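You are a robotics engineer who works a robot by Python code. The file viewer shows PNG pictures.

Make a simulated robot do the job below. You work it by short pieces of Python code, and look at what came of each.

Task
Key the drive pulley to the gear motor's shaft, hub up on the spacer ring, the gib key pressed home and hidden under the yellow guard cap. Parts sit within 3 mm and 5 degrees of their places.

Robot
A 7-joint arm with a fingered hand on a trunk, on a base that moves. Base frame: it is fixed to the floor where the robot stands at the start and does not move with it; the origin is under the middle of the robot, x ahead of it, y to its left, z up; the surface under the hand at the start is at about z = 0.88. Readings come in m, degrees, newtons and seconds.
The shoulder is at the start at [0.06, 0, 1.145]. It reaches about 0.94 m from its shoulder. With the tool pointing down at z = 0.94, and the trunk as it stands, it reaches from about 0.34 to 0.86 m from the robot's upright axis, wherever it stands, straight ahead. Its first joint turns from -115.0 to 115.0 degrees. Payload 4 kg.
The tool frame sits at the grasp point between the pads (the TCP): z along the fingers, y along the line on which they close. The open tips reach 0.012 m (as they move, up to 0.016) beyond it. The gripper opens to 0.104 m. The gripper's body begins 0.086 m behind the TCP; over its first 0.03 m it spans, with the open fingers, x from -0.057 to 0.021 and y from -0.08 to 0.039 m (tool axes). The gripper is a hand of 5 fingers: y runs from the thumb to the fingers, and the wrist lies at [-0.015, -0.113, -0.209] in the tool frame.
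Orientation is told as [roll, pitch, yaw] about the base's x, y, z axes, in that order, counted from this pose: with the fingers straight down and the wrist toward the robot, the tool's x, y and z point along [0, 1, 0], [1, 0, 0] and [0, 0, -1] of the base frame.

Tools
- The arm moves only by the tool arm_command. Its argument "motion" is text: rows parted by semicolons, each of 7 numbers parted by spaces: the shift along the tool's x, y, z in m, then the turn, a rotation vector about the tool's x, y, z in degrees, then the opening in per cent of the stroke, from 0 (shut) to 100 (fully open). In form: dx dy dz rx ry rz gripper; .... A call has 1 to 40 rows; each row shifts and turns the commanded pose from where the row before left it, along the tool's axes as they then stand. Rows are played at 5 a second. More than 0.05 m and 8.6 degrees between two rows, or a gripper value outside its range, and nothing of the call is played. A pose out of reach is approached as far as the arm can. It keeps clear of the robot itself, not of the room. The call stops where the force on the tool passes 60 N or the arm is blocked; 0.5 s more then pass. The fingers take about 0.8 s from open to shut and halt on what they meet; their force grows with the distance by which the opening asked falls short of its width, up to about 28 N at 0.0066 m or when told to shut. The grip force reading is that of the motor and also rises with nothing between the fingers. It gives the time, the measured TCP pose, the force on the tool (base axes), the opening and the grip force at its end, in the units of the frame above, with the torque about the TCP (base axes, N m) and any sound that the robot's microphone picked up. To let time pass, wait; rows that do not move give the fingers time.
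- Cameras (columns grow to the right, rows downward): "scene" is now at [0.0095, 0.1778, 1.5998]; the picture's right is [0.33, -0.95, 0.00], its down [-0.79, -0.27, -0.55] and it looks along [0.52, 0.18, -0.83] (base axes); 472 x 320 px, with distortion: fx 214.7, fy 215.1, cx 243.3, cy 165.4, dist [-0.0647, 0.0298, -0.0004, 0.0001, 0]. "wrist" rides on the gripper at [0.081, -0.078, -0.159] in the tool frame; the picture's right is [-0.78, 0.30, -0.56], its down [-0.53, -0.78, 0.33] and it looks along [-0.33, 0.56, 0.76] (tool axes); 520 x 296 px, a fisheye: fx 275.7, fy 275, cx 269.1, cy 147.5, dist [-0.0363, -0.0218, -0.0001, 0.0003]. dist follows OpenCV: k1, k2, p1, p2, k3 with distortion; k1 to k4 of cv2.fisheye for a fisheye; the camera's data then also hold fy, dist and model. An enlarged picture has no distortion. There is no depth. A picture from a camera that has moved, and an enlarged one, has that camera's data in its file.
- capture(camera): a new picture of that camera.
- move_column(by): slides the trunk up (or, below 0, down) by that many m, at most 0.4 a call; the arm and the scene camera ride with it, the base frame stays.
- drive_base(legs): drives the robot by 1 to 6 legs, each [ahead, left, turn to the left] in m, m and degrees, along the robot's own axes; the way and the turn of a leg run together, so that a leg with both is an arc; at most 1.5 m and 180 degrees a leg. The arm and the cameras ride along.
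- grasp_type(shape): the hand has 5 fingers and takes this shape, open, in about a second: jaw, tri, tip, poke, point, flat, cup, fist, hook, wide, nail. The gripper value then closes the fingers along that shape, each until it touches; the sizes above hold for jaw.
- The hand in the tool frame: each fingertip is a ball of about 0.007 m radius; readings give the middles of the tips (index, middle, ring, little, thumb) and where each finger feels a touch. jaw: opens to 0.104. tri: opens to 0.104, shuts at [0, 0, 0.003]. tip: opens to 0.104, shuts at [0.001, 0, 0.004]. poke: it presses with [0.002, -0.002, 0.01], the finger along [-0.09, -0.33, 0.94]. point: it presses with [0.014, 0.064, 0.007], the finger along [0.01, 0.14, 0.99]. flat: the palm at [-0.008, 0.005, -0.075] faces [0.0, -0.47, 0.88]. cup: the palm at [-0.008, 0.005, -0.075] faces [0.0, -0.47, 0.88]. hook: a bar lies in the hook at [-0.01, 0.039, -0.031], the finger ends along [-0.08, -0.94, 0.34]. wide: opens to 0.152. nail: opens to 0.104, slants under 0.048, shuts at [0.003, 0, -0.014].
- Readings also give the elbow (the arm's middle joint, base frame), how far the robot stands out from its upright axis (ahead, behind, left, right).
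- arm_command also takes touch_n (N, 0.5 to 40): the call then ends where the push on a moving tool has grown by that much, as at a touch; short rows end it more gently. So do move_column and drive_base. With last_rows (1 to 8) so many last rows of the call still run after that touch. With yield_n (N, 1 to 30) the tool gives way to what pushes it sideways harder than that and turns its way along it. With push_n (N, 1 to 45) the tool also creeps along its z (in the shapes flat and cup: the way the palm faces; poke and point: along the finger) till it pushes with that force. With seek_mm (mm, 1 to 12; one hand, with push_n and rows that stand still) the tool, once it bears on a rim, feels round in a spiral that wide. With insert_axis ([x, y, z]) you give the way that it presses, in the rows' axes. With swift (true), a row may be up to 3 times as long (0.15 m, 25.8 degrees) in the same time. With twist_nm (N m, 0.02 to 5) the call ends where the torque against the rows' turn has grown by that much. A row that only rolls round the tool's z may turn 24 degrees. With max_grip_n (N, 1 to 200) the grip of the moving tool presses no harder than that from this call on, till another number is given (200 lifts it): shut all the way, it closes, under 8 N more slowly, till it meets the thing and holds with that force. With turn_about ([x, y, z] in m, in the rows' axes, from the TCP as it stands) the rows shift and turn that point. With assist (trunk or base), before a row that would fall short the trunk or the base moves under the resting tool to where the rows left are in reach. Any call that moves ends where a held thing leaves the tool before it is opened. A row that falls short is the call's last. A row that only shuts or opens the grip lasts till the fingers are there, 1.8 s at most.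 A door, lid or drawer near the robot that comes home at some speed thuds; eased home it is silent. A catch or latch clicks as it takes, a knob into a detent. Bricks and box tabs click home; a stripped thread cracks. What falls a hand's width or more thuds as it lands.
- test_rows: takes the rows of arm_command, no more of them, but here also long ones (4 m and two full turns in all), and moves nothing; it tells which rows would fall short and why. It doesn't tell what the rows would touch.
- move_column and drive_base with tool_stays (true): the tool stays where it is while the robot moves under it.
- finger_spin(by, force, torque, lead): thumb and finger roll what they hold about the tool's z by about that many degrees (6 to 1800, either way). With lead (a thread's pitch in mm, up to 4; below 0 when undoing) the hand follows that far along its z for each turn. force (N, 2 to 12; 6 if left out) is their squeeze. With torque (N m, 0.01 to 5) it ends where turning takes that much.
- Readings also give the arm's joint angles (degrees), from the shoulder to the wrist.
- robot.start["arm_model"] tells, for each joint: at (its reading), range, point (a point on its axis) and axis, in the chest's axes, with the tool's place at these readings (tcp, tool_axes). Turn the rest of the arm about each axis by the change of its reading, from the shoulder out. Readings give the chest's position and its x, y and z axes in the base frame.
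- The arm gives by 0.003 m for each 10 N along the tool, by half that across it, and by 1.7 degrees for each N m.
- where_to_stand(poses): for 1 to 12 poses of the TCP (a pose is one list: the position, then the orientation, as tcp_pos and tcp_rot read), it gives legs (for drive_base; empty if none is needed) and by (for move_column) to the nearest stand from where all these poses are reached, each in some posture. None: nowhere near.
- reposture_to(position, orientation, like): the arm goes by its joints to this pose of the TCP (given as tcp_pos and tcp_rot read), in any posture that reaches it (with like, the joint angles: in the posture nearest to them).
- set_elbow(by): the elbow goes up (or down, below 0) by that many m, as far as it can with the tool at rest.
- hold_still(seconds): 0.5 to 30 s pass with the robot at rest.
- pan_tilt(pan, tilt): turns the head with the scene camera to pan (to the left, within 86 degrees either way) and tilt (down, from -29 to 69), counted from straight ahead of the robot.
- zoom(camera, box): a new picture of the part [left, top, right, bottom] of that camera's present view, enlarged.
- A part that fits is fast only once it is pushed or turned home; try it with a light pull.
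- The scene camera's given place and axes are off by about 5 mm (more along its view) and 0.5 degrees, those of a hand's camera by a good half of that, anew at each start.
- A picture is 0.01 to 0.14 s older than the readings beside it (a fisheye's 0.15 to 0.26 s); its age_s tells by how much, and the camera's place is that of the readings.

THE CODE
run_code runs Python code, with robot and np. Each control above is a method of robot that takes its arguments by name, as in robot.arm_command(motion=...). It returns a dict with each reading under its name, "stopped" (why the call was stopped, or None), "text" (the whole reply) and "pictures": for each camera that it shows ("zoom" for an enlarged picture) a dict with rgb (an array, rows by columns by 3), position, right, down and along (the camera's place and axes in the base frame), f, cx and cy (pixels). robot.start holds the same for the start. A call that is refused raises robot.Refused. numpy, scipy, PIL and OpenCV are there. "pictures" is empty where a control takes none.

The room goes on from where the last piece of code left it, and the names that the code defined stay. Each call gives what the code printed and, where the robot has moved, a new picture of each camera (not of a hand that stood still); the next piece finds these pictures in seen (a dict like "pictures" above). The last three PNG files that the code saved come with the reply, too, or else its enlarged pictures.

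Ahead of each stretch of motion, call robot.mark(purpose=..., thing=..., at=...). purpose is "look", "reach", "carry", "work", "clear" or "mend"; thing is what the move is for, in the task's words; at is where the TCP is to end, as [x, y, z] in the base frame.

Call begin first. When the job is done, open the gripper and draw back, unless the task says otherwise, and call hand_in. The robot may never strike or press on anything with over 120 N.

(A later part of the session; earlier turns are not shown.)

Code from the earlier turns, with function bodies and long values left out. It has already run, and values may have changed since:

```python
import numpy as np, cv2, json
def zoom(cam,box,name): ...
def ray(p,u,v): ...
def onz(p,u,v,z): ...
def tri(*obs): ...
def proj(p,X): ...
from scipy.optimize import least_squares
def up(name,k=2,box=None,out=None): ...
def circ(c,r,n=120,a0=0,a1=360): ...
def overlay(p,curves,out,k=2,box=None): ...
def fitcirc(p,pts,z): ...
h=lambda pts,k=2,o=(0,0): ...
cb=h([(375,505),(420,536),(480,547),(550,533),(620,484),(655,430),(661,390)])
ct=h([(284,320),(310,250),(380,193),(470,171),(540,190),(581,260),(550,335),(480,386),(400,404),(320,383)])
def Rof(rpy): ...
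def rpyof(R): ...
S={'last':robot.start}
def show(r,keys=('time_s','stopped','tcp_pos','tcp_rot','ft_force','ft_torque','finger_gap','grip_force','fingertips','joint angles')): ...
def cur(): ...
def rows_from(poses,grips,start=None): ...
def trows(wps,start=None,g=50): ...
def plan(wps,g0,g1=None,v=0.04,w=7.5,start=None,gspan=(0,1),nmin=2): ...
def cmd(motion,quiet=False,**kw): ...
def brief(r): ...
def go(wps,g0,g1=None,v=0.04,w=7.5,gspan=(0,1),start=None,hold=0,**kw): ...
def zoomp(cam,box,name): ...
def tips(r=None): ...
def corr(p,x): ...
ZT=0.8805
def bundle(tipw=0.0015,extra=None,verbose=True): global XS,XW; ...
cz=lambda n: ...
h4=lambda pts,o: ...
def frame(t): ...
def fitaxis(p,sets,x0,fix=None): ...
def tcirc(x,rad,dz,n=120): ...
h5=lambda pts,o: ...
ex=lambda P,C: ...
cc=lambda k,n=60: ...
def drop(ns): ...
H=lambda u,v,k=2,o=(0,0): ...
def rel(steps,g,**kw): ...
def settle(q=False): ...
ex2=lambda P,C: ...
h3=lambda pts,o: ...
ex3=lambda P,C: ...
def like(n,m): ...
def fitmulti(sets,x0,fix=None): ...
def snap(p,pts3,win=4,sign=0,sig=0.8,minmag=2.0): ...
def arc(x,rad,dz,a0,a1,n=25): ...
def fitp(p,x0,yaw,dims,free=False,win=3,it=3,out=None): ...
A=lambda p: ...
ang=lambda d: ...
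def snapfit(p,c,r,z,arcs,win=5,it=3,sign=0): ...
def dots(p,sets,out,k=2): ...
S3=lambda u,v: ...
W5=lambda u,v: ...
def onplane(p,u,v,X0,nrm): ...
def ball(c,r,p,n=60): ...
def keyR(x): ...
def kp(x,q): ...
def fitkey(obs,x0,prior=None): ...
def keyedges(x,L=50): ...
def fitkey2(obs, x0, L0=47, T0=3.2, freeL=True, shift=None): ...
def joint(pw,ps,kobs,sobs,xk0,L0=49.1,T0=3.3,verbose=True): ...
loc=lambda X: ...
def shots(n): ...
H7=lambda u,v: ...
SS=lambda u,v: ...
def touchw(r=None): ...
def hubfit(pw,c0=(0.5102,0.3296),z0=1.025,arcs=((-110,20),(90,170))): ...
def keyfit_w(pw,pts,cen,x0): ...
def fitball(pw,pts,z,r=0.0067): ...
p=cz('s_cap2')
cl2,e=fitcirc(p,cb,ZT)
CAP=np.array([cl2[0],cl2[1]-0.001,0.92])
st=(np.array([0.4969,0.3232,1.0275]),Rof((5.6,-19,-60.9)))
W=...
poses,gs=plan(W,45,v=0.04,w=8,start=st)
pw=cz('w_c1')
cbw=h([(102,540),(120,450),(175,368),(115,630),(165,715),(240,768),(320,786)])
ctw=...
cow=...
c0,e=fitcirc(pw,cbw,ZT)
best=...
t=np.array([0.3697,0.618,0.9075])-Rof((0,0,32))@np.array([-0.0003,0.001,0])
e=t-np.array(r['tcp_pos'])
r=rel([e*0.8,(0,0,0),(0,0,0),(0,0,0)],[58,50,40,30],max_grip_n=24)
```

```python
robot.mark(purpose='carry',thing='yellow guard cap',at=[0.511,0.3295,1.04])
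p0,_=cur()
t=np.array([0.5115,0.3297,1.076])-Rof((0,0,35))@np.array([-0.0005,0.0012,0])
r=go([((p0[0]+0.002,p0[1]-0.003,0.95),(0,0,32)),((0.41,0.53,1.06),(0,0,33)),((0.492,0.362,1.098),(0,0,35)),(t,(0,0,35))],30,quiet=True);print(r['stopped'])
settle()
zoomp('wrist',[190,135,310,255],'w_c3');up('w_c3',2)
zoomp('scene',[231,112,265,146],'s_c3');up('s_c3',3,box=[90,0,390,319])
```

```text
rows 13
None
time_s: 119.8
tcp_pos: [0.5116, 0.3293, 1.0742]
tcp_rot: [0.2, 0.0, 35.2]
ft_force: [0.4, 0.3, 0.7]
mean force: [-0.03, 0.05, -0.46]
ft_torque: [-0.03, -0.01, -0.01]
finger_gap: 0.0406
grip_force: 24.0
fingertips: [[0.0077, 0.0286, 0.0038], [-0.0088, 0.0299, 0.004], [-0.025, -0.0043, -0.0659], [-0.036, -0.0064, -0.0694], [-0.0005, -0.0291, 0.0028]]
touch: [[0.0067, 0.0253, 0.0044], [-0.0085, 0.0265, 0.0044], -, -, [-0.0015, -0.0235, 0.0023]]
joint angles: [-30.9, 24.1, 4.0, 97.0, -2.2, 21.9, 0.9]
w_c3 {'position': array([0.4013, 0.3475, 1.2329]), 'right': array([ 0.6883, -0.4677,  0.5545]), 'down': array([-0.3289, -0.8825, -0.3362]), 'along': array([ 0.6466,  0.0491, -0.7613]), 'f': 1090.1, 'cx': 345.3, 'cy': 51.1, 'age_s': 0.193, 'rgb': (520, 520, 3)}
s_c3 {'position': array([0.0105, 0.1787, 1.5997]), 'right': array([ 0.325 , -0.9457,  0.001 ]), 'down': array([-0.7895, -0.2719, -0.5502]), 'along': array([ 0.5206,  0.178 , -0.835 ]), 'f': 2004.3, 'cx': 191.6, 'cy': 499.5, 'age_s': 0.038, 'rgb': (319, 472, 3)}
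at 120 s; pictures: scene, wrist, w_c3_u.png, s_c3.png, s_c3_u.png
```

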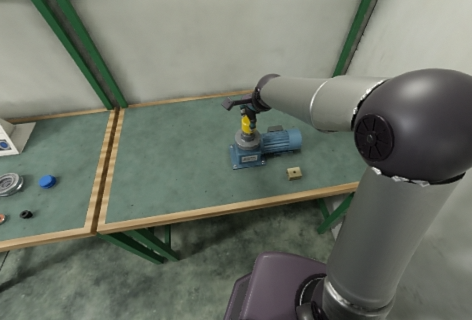

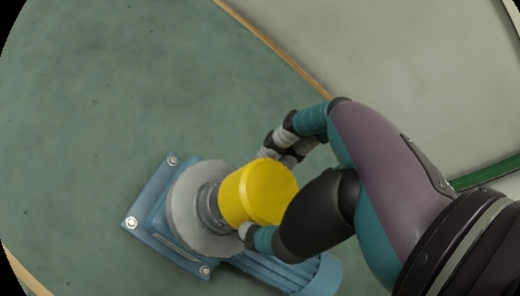

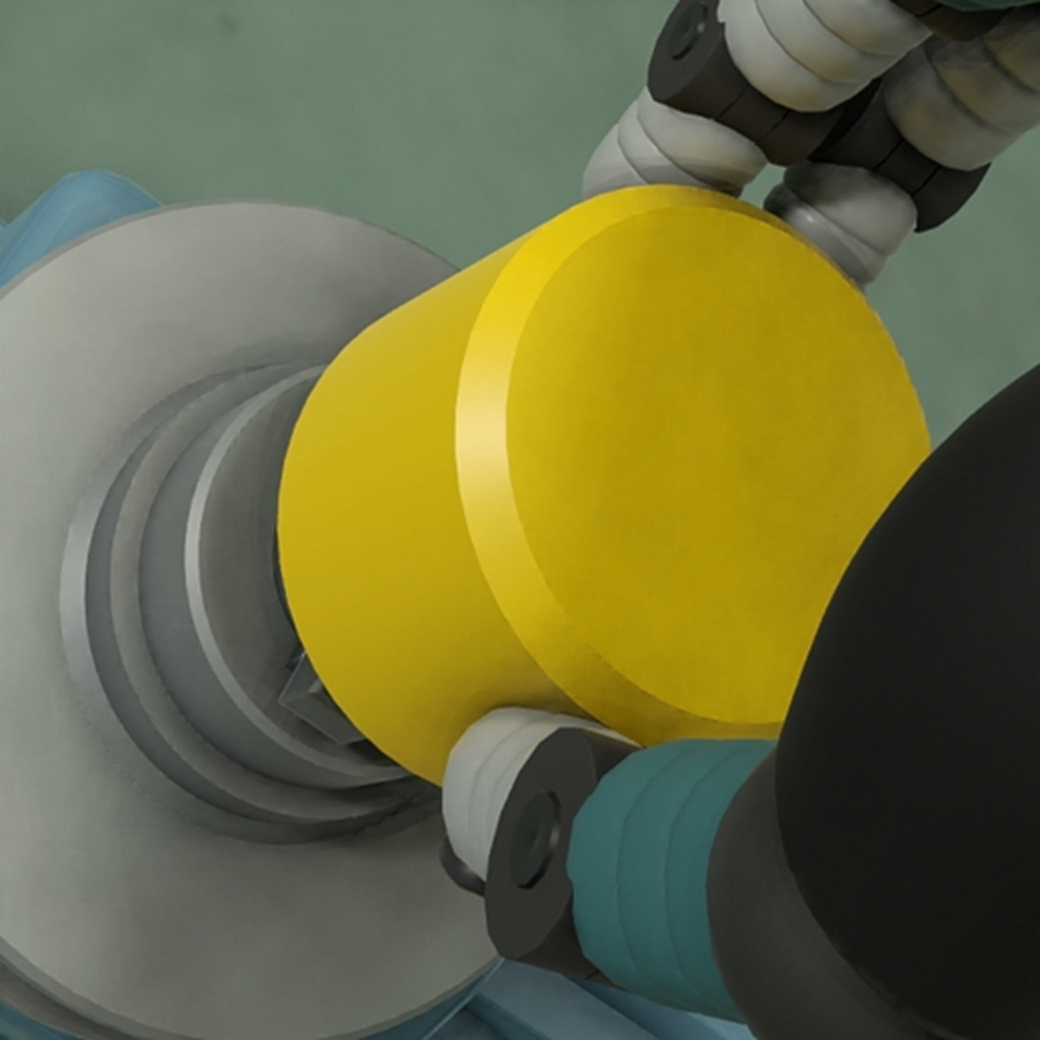

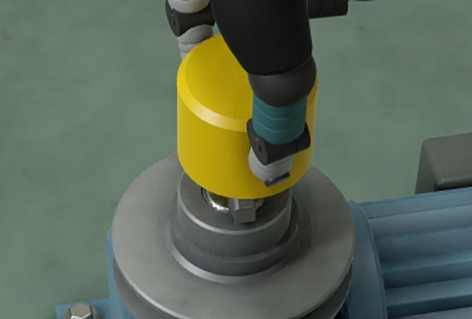

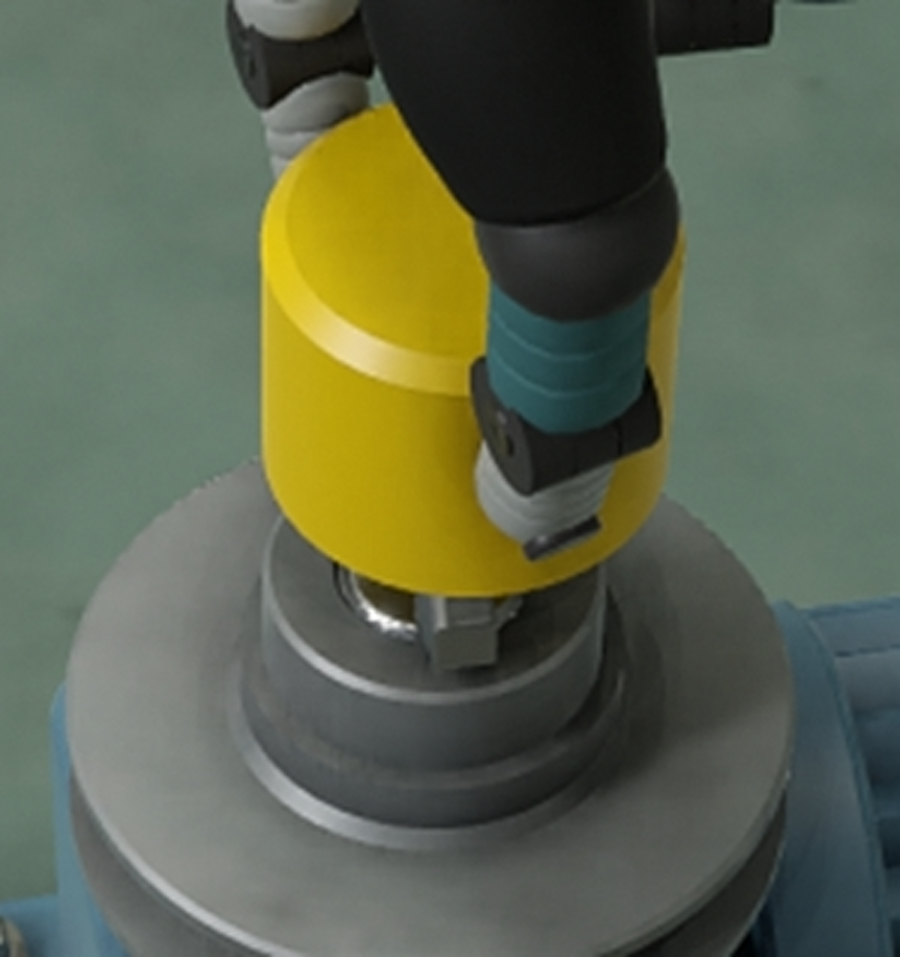

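```python
pw=cz('w_c3');ps=cz('s_c3');SS=lambda pts:h(pts,3,(90,0))
capw=[(h([(506,420),(520,325),(570,245),(665,207),(525,540),(580,640),(670,705),(760,723)]),0.0225,0),
      (h([(456,430),(472,330),(525,235),(655,184),(760,208),(870,305),(925,425),(475,550),(530,655),(620,732)]),0.0254,-0.0028),
      (h([(277,520),(290,440),(340,352),(290,615),(340,708),(430,782)]),0.0255,-0.0373)]
caps=[(SS([(260,240),(280,175),(340,120),(280,305),(350,368),(450,395),(685,240)]),0.0254,-0.0028),
      (SS([(265,470),(300,540),(380,585),(470,597),(560,582),(630,540),(665,485)]),0.0255,-0.0373)]
hubw=[(h([(184,550),(200,470),(250,402),(200,640),(260,733),(350,783)]),0.022,-0.001),(h([(84,590),(105,490),(165,415),(105,690),(180,785),(290,823)]),0.025,-0.0218),
      (h([(5,288),(100,225),(230,201),(350,220),(450,265),(30,965),(150,1030),(400,1018),(490,968)]),0.0479,-0.0252)]
hubs=[(SS([(261,590),(285,650),(350,693),(430,706),(520,690),(585,645),(606,585)]),0.022,-0.001),(SS([(250,740),(320,800),(430,825),(540,800),(610,730)]),0.025,-0.0218),
      (SS([(67,690),(100,590),(200,485),(100,825),(200,925),(793,690),(760,580),(680,505),(760,835),(660,925)]),0.0479,-0.0252)]
def res(y):
    r=[];q=dict(ps);q['cx']+=y[8];q['cy']+=y[9]
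    for x,sets in ((y[:5],[(pw,s,1.5e-4) for s in capw]+[(q,s,3e-4) for s in caps]),(np.r_[y[5:8],0,0],[(pw,s,2e-4) for s in hubw]+[(q,s,3e-4) for s in hubs])):
        F=frame(x[3:5])
        for p,(pts,rad,dz),sg in sets:
            c=x[:3]+F[:,2]*dz
            for u,v in pts:
                o,d=ray(p,u,v);X=o+d*((c-o)@F[:,2])/(d@F[:,2]);r.append((np.linalg.norm(X-c)-rad)/sg)
    return np.r_[r,y[8]/3,y[9]/3,(y[7]-1.025)/0.001]
s=least_squares(res,[0.512,0.33,1.085,0,0,0.511,0.33,1.025,0,0],x_scale=[1e-3]*3+[.02]*2+[1e-3]*3+[1,1],loss='soft_l1');y=s.x
rim=y[:3]-frame(y[3:5])[:,2]*0.0373
print('cap top',y[:3],'tilt',np.degrees(y[3:5]),'rim',rim,'hub',y[5:8],'shift',y[8:],'max',np.abs(s.fun).max());print('rim-hub',(rim-y[5:8])*1e3)
```

```text
cap top [0.5136 0.3264 1.0832] tilt [-0.2538  0.3479] rim [0.5134 0.3262 1.0459] hub [0.5108 0.3291 1.0245] shift [-2.6946 -0.7854] max 4.8906694991988555
rim-hub [ 2.5231 -2.889  21.3886]
at 120 s; pictures: none, as the robot has not moved
```

```python
r=rel([(-0.0015,0.0017,-0.001),(-0.001,0.0012,-0.002)]+[(0,0,-0.004)]*3+[(0,0,-0.003)],30,touch_n=4,quiet=True);print(r['stopped'])
settle()
zoomp('wrist',[190,135,310,255],'w_c4');up('w_c4',2)
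zoomp('scene',[231,112,265,146],'s_c4');up('s_c4',3,box=[90,0,390,319])
```

```text
None
time_s: 121.9
tcp_pos: [0.509, 0.3313, 1.0577]
tcp_rot: [0.2, 0.0, 35.2]
ft_force: [0.4, 0.1, -0.2]
mean force: [-0.28, -0.26, -0.35]
ft_torque: [0.02, 0.0, 0.0]
finger_gap: 0.04
grip_force: 24.2
fingertips: [[0.0077, 0.0286, 0.0038], [-0.0088, 0.0299, 0.004], [-0.025, -0.0043, -0.0659], [-0.036, -0.0064, -0.0694], [0.0, -0.0283, 0.0026]]
touch: [[0.0069, 0.0246, 0.0038], [-0.0089, 0.0263, 0.0038], -, -, [-0.0002, -0.0249, 0.0032]]
joint angles: [-31.9, 25.6, 3.4, 98.1, -2.8, 19.3, 1.9]
w_c4 {'position': array([0.3983, 0.352 , 1.2167]), 'right': array([ 0.6897, -0.4666,  0.5538]), 'down': array([-0.3289, -0.8831, -0.3346]), 'along': array([ 0.6452,  0.0486, -0.7625]), 'f': 1090.1, 'cx': 345.3, 'cy': 51.1, 'age_s': 0.21, 'rgb': (520, 520, 3)}
s_c4 {'position': array([0.0106, 0.1788, 1.5997]), 'right': array([ 0.325 , -0.9457,  0.001 ]), 'down': array([-0.7895, -0.2719, -0.5502]), 'along': array([ 0.5206,  0.178 , -0.835 ]), 'f': 2004.3, 'cx': 191.6, 'cy': 499.5, 'age_s': 0.023, 'rgb': (319, 472, 3)}
at 122 s; pictures: scene, wrist, w_c4_u.png, s_c4.png, s_c4_u.png
```

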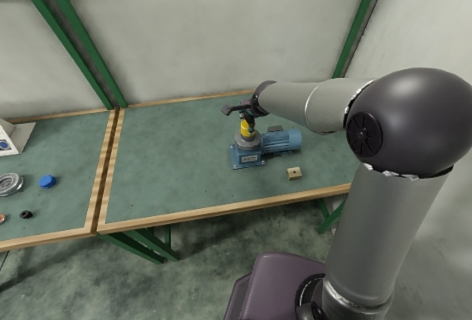

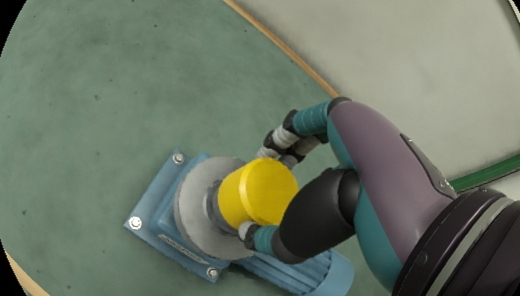

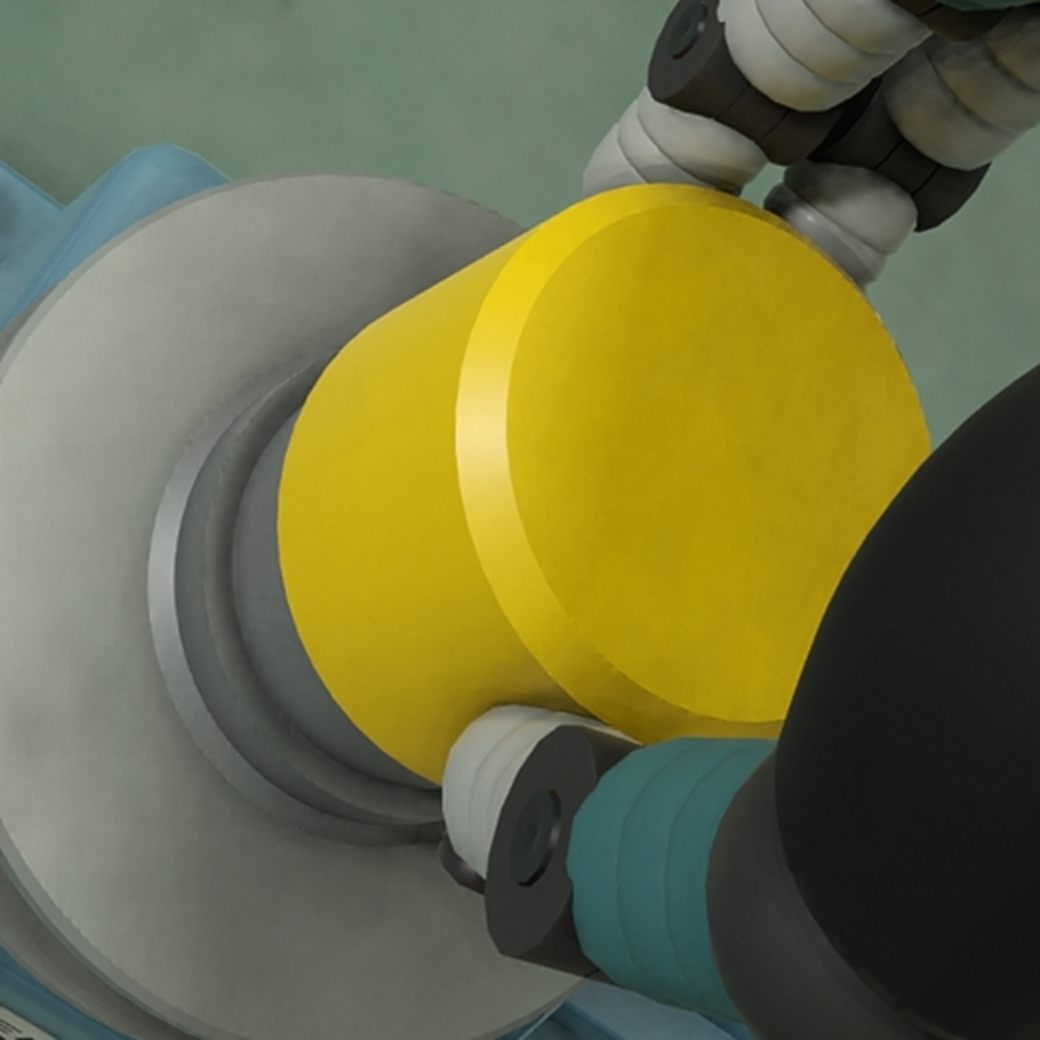

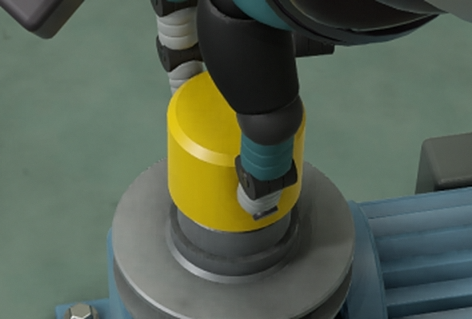

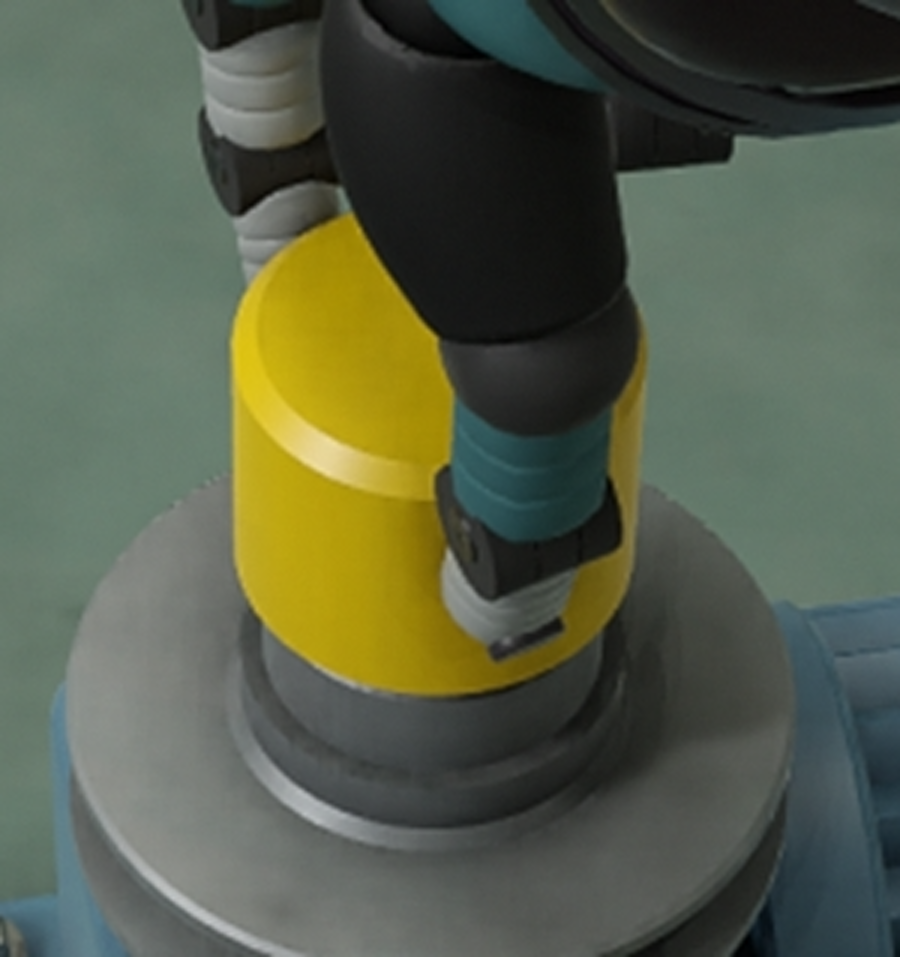

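```python
pw=cz('w_c4');ps=cz('s_c4')
caps=[(SS([(231,345),(250,282),(310,228),(250,408),(320,470),(420,498),(648,345)]),0.0254,-0.0028),
      (SS([(236,570),(270,637),(350,684),(435,696),(525,681),(595,640),(631,582)]),0.0255,-0.0373)]
hubw=[(h([(175,575),(197,475),(260,398),(197,685),(275,785),(385,824)]),0.025,-0.0218),
      (h([(5,325),(100,240),(220,185),(320,173),(430,185),(520,225),(30,885),(130,990),(520,1015),(570,985)]),0.0479,-0.0252)]
hubs=hubs[1:]
s=least_squares(res,[0.511,0.329,1.067,0,0,0.511,0.329,1.025,0,0],x_scale=[1e-3]*3+[.02]*2+[1e-3]*3+[1,1],loss='soft_l1');y=s.x
rim=y[:3]-frame(y[3:5])[:,2]*0.0373
print('cap top',y[:3],'tilt',np.degrees(y[3:5]),'rim',rim,'hub',y[5:8],'shift',y[8:],'max',np.abs(s.fun).max());dd=(rim-y[5:8]);print('rim-hub',dd*1e3)
```

```text
cap top [0.5103 0.3308 1.0668] tilt [-0.2974  0.5186] rim [0.51   0.3306 1.0295] hub [0.5098 0.3306 1.0252] shift [ 1.4644 -1.8156] max 7.544337119075283
rim-hub [0.1668 0.0366 4.3834]
at 122 s; pictures: none, as the robot has not moved
```

```python
robot.mark(purpose='work',thing='yellow guard cap',at=[0.509,0.3313,1.04])
r=rel([(0,0,-0.002)]*3+[(0,0,-0.0015)]*13,30,touch_n=20,max_grip_n=200)
zoomp('wrist',[190,135,310,255],'w_c5');up('w_c5',2)
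zoomp('scene',[231,116,265,150],'s_c5');up('s_c5',3,box=[90,0,390,319])
```

```text
time_s: 125.4
tcp_pos: [0.5107, 0.332, 1.0385]
tcp_rot: [0.1, -0.4, 35.1]
ft_force: [-3.0, -4.1, 12.0]
ft_torque: [-0.03, 0.02, 0.0]
finger_gap: 0.0396
grip_force: 28.6
fingertips: [[0.0082, 0.0282, 0.0038], [-0.0084, 0.0291, 0.0043], [-0.025, -0.0043, -0.0659], [-0.036, -0.0064, -0.0694], [-0.0008, -0.0289, 0.0021]]
touch: [[0.007, 0.0245, 0.0029], [-0.0081, 0.0249, 0.0041], -, -, [0.0003, -0.0246, 0.0029]]
joint angles: [-32.4, 27.6, 2.9, 98.9, -3.2, 16.1, 2.3]
joints allow a turn about the tool's z of: [150.0, -150.0]
heard: snap
w_c5 {'position': array([0.3985, 0.3525, 1.1971]), 'right': array([ 0.6857, -0.4696,  0.5561]), 'down': array([-0.3289, -0.8814, -0.3388]), 'along': array([ 0.6493,  0.0494, -0.7588]), 'f': 1090.1, 'cx': 345.3, 'cy': 51.1, 'age_s': 0.213, 'rgb': (520, 520, 3)}
s_c5 {'position': array([0.0089, 0.1773, 1.6001]), 'right': array([ 0.325 , -0.9457,  0.0005]), 'down': array([-0.7889, -0.2714, -0.5513]), 'along': array([ 0.5215,  0.1788, -0.8343]), 'f': 2009.3, 'cx': 191.8, 'cy': 463.0, 'age_s': 0.025, 'rgb': (319, 472, 3)}
at 125 s; pictures: scene, wrist, w_c5_u.png, s_c5.png, s_c5_u.png
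```

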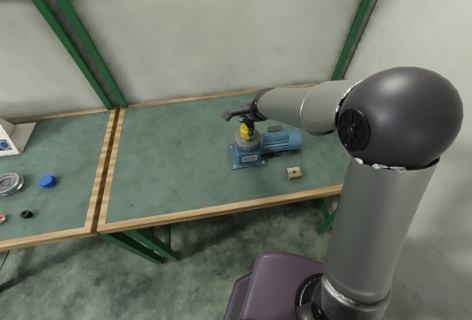

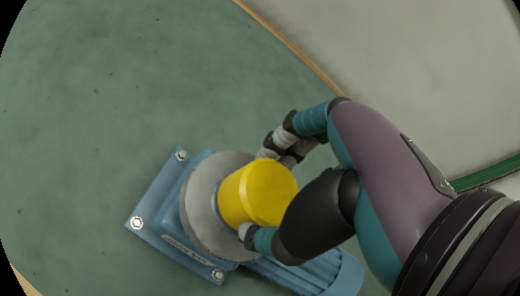

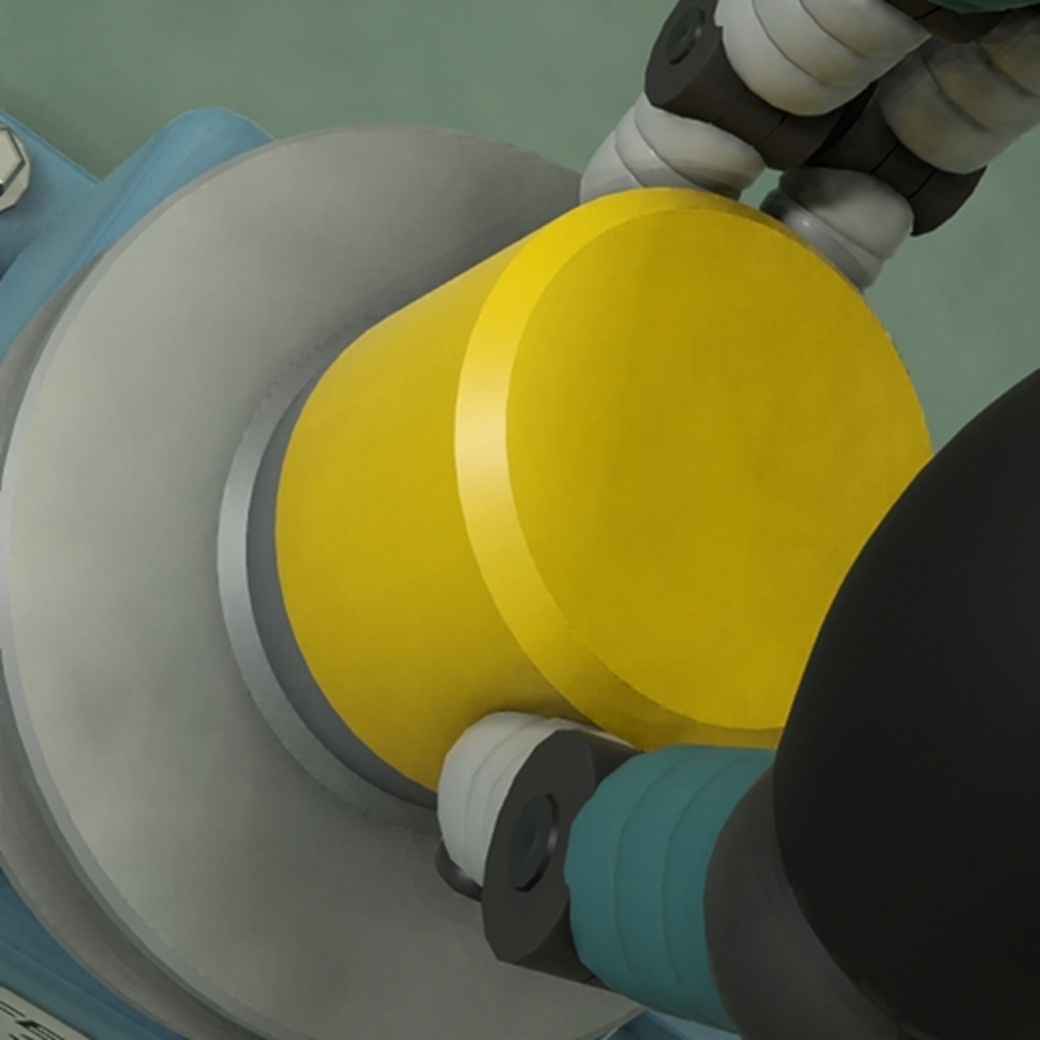

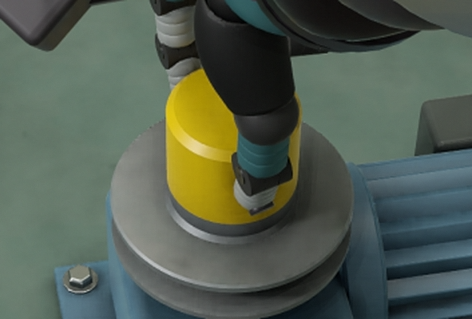

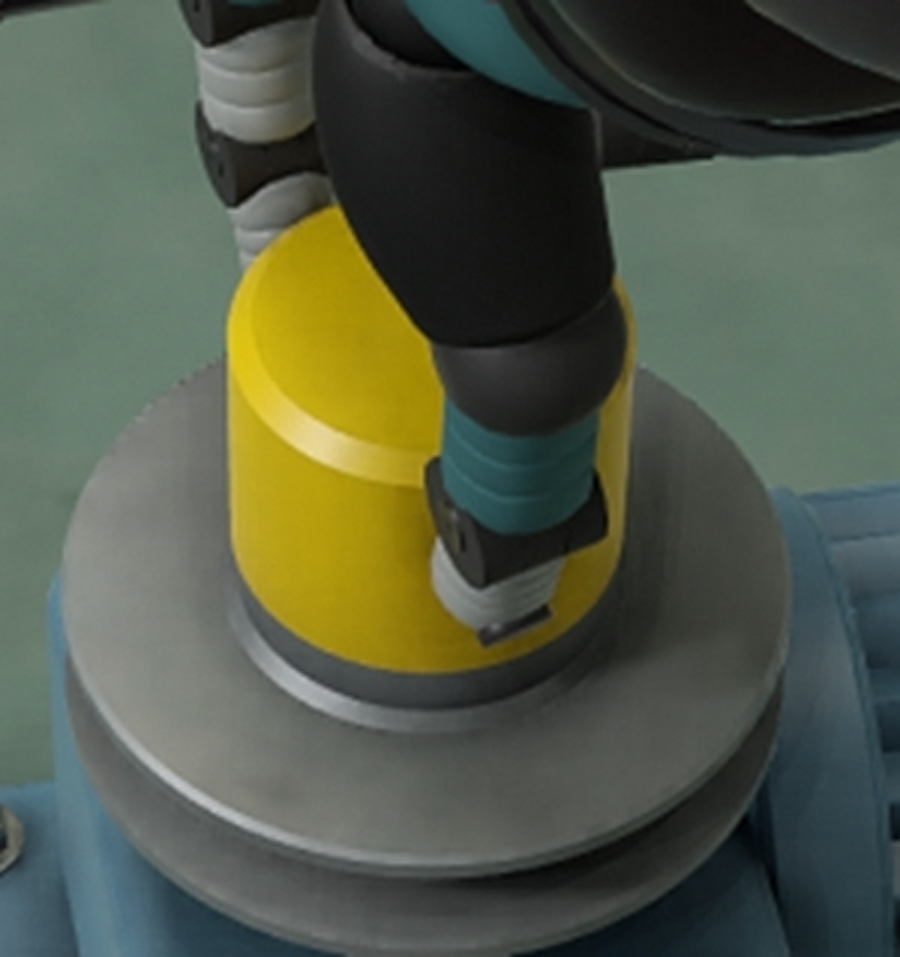

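```python
r=rel([(-0.0004,-0.0006,-0.001)]*2+[(0,0,-0.001)]*3,30,touch_n=10)
zoomp('wrist',[190,135,310,255],'w_c6')
```

```text
time_s: 126.8
tcp_pos: [0.5089, 0.3323, 1.037]
tcp_rot: [0.2, -0.7, 35.1]
ft_force: [-0.8, -1.9, 18.7]
ft_torque: [-0.04, 0.01, -0.03]
finger_gap: 0.0397
grip_force: 28.1
fingertips: [[0.0082, 0.0282, 0.0038], [-0.0089, 0.0294, 0.0031], [-0.025, -0.0043, -0.0659], [-0.036, -0.0064, -0.0694], [0.0002, -0.0286, 0.0023]]
touch: [[0.0061, 0.0243, 0.0032], [-0.0082, 0.025, 0.0022], -, -, [-0.0009, -0.0249, 0.0018]]
joint angles: [-32.3, 27.6, 3.0, 99.2, -3.2, 15.5, 2.2]
joints allow a turn about the tool's z of: [150.0, -150.0]
w_c6 {'position': array([0.3975, 0.3518, 1.1977]), 'right': array([ 0.6829, -0.4709,  0.5585]), 'down': array([-0.3258, -0.8806, -0.344 ]), 'along': array([ 0.6538,  0.0529, -0.7548]), 'f': 1090.1, 'cx': 345.3, 'cy': 51.1, 'age_s': 0.224, 'rgb': (520, 520, 3)}
at 127 s; pictures: scene, wrist, w_c6.png
```

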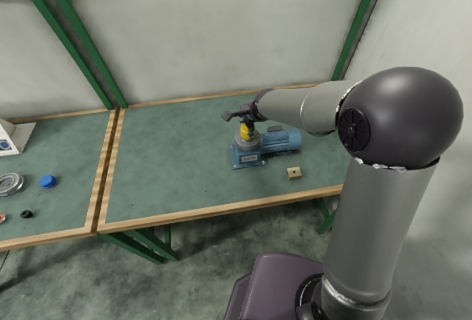

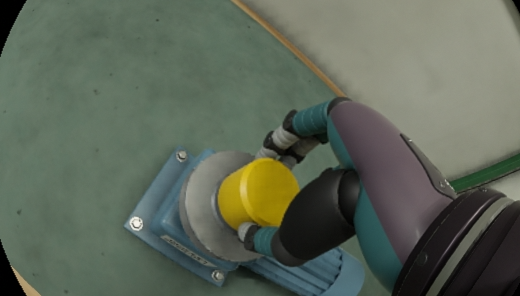

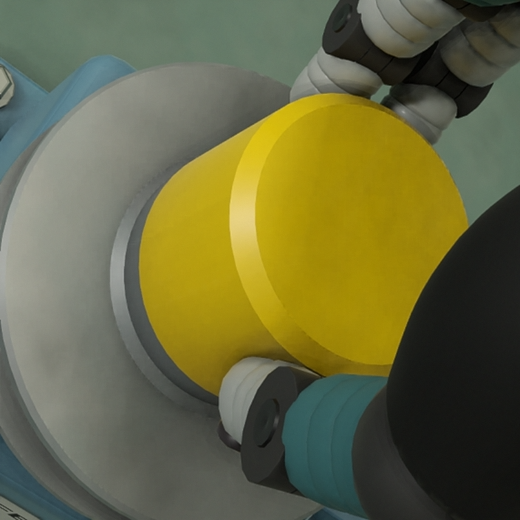

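```python
robot.mark(purpose='clear',thing='yellow guard cap',at=[0.46,0.22,1.18])
r=rel([(0,0,0.004),(0,0,0.0035),(0,0,0.001),(0,0,0),(0,0,0)],[30,30,48,60,72],quiet=True);print(r['tcp_pos'],r['ft_force'],r['finger_gap'],r.get('touch'))
p0,_=cur()
r=go([((p0[0],p0[1],1.085),(0,0,35)),((0.49,0.28,1.15),(0,0,26)),((0.46,0.22,1.18),(0,0,18))],72,100,gspan=(0,0.6),quiet=True)
settle()
zoomp('scene',[228,116,268,156],'s_end');up('s_end',2)
r=robot.capture(camera='wrist');pw=r['pictures']['wrist'];uv=proj(corr(pw,XW),[0.511,0.33,1.02])[0];print(uv)
zoomp('wrist',[max(0,int(uv[0])-55),max(0,int(uv[1])-55),int(uv[0])+55,int(uv[1])+55],'w_end');up('w_end',2)
```

```text
[0.509, 0.3299, 1.0343] [0.4, -1.0, -0.1] 0.0725 None
rows 7
time_s: 131.5
tcp_pos: [0.4599, 0.2199, 1.1802]
tcp_rot: [0.2, 0.2, 17.9]
ft_force: [0.6, 0.4, -0.2]
mean force: [0.2, 0.14, -0.15]
ft_torque: [0.01, 0.03, 0.01]
finger_gap: 0.0974
grip_force: 0.1
fingertips: [[0.0091, 0.055, 0.0036], [-0.0094, 0.0588, 0.0037], [-0.0247, -0.0073, -0.055], [-0.0359, -0.0084, -0.062], [0.0004, -0.0593, 0.0023]]
joint angles: [-34.3, 1.1, -4.7, 106.2, -11.3, 36.9, 18.7]
s_end {'position': array([0.0097, 0.1781, 1.5998]), 'right': array([ 0.325 , -0.9457,  0.0008]), 'down': array([-0.7892, -0.2717, -0.5507]), 'along': array([ 0.521 ,  0.1784, -0.8347]), 'f': 1708.8, 'cx': 198.1, 'cy': 393.8, 'age_s': 0.034, 'rgb': (319, 472, 3)}
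[161.9318 127.9598]
w_end {'position': array([0.3607, 0.2724, 1.3419]), 'right': array([ 0.523 , -0.6485,  0.5531]), 'down': array([-0.5758, -0.7473, -0.3316]), 'along': array([ 0.6283, -0.1451, -0.7642]), 'f': 1006.6, 'cx': 717.0, 'cy': 352.4, 'age_s': 0.209, 'rgb': (520, 520, 3)}
at 132 s; pictures: scene, wrist, s_end_u.png, w_end.png, w_end_u.png
```

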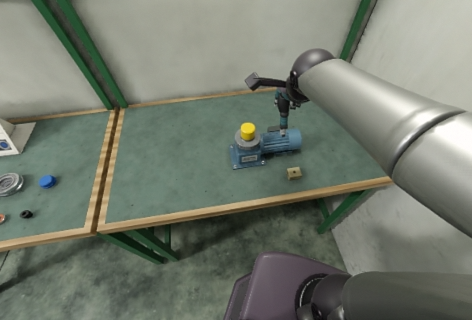

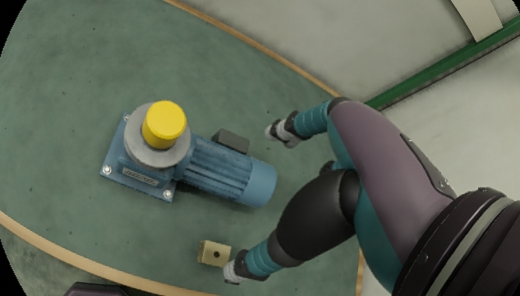

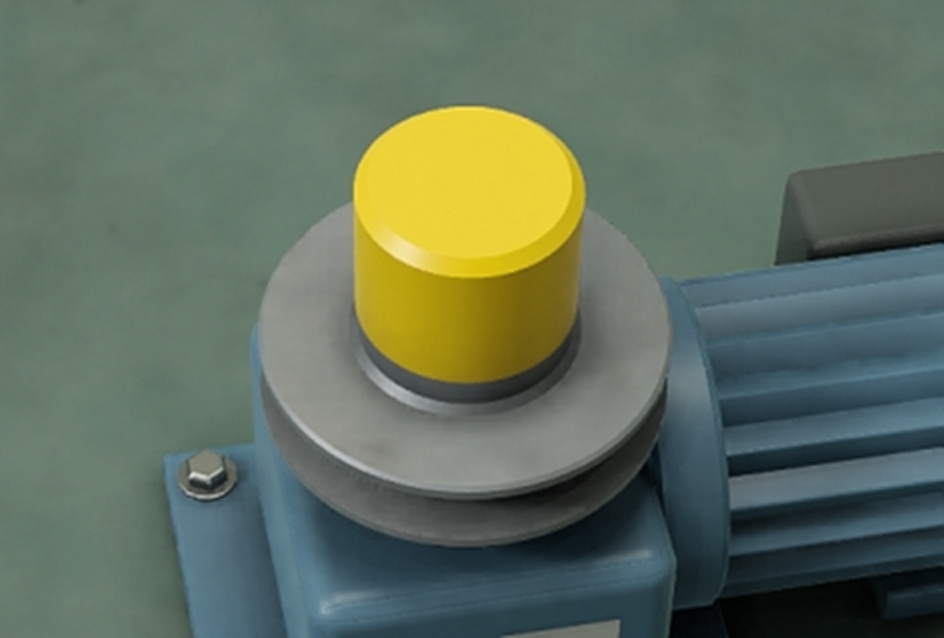

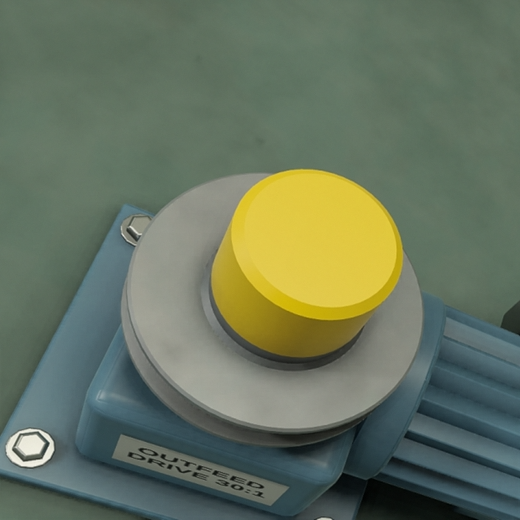

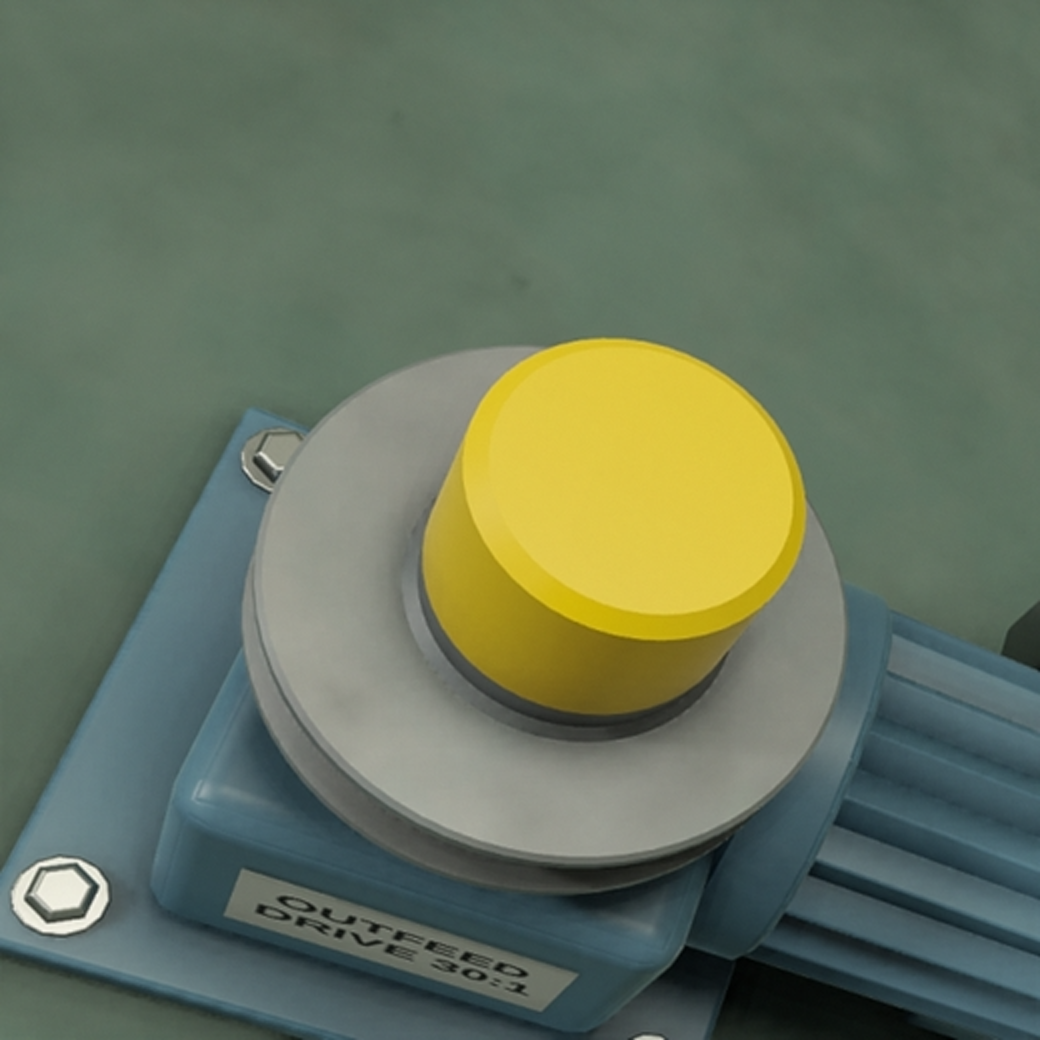

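```python
pw=cz('w_end');ps=cz('s_end')
capw=[(h([(489,450),(520,380),(610,344),(710,372),(793,495),(755,580),(655,614),(560,580),(505,515)]),0.0225,0),
      (h([(462,460),(490,388),(610,337),(720,372),(806,505),(770,595),(650,640),(550,608),(485,540)]),0.0254,-0.0028),
      (h([(422,565),(445,635),(510,693),(590,715),(670,703),(720,665)]),0.0255,-0.0373)]
caps=[(h([(353,195),(385,135),(470,105),(550,130),(586,195),(550,255),(470,278),(390,252)]),0.0254,-0.0028),(h([(357,315),(395,363),(470,384),(540,365),(577,318)]),0.0255,-0.0373)]
hubw=[(h([(255,580),(290,465),(380,380),(500,346),(845,620),(815,735),(730,825),(590,866),(450,838),(330,760),(275,675)]),0.0479,-0.0252)]
hubs=[(h([(259,340),(285,255),(345,205),(671,335),(645,255),(640,425),(560,483),(470,498),(370,478),(290,420)]),0.0479,-0.0252)]
s=least_squares(res,[0.511,0.329,1.047,0,0,0.511,0.329,1.025,0,0],x_scale=[1e-3]*3+[.02]*2+[1e-3]*3+[1,1],loss='soft_l1');y=s.x
rim=y[:3]-frame(y[3:5])[:,2]*0.0373
print('cap tilt',np.degrees(y[3:5]),'hub top',y[5:8],'rim-hub mm',(rim-y[5:8])*1e3)
```

```text
cap tilt [-0.5527  0.5429] hub top [0.5107 0.3303 1.0257] rim-hub mm [ -1.1739  -0.7473 -11.1953]
at 132 s; pictures: none, as the robot has not moved
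```

Request:
hand_in()

```text
Handed in.
```

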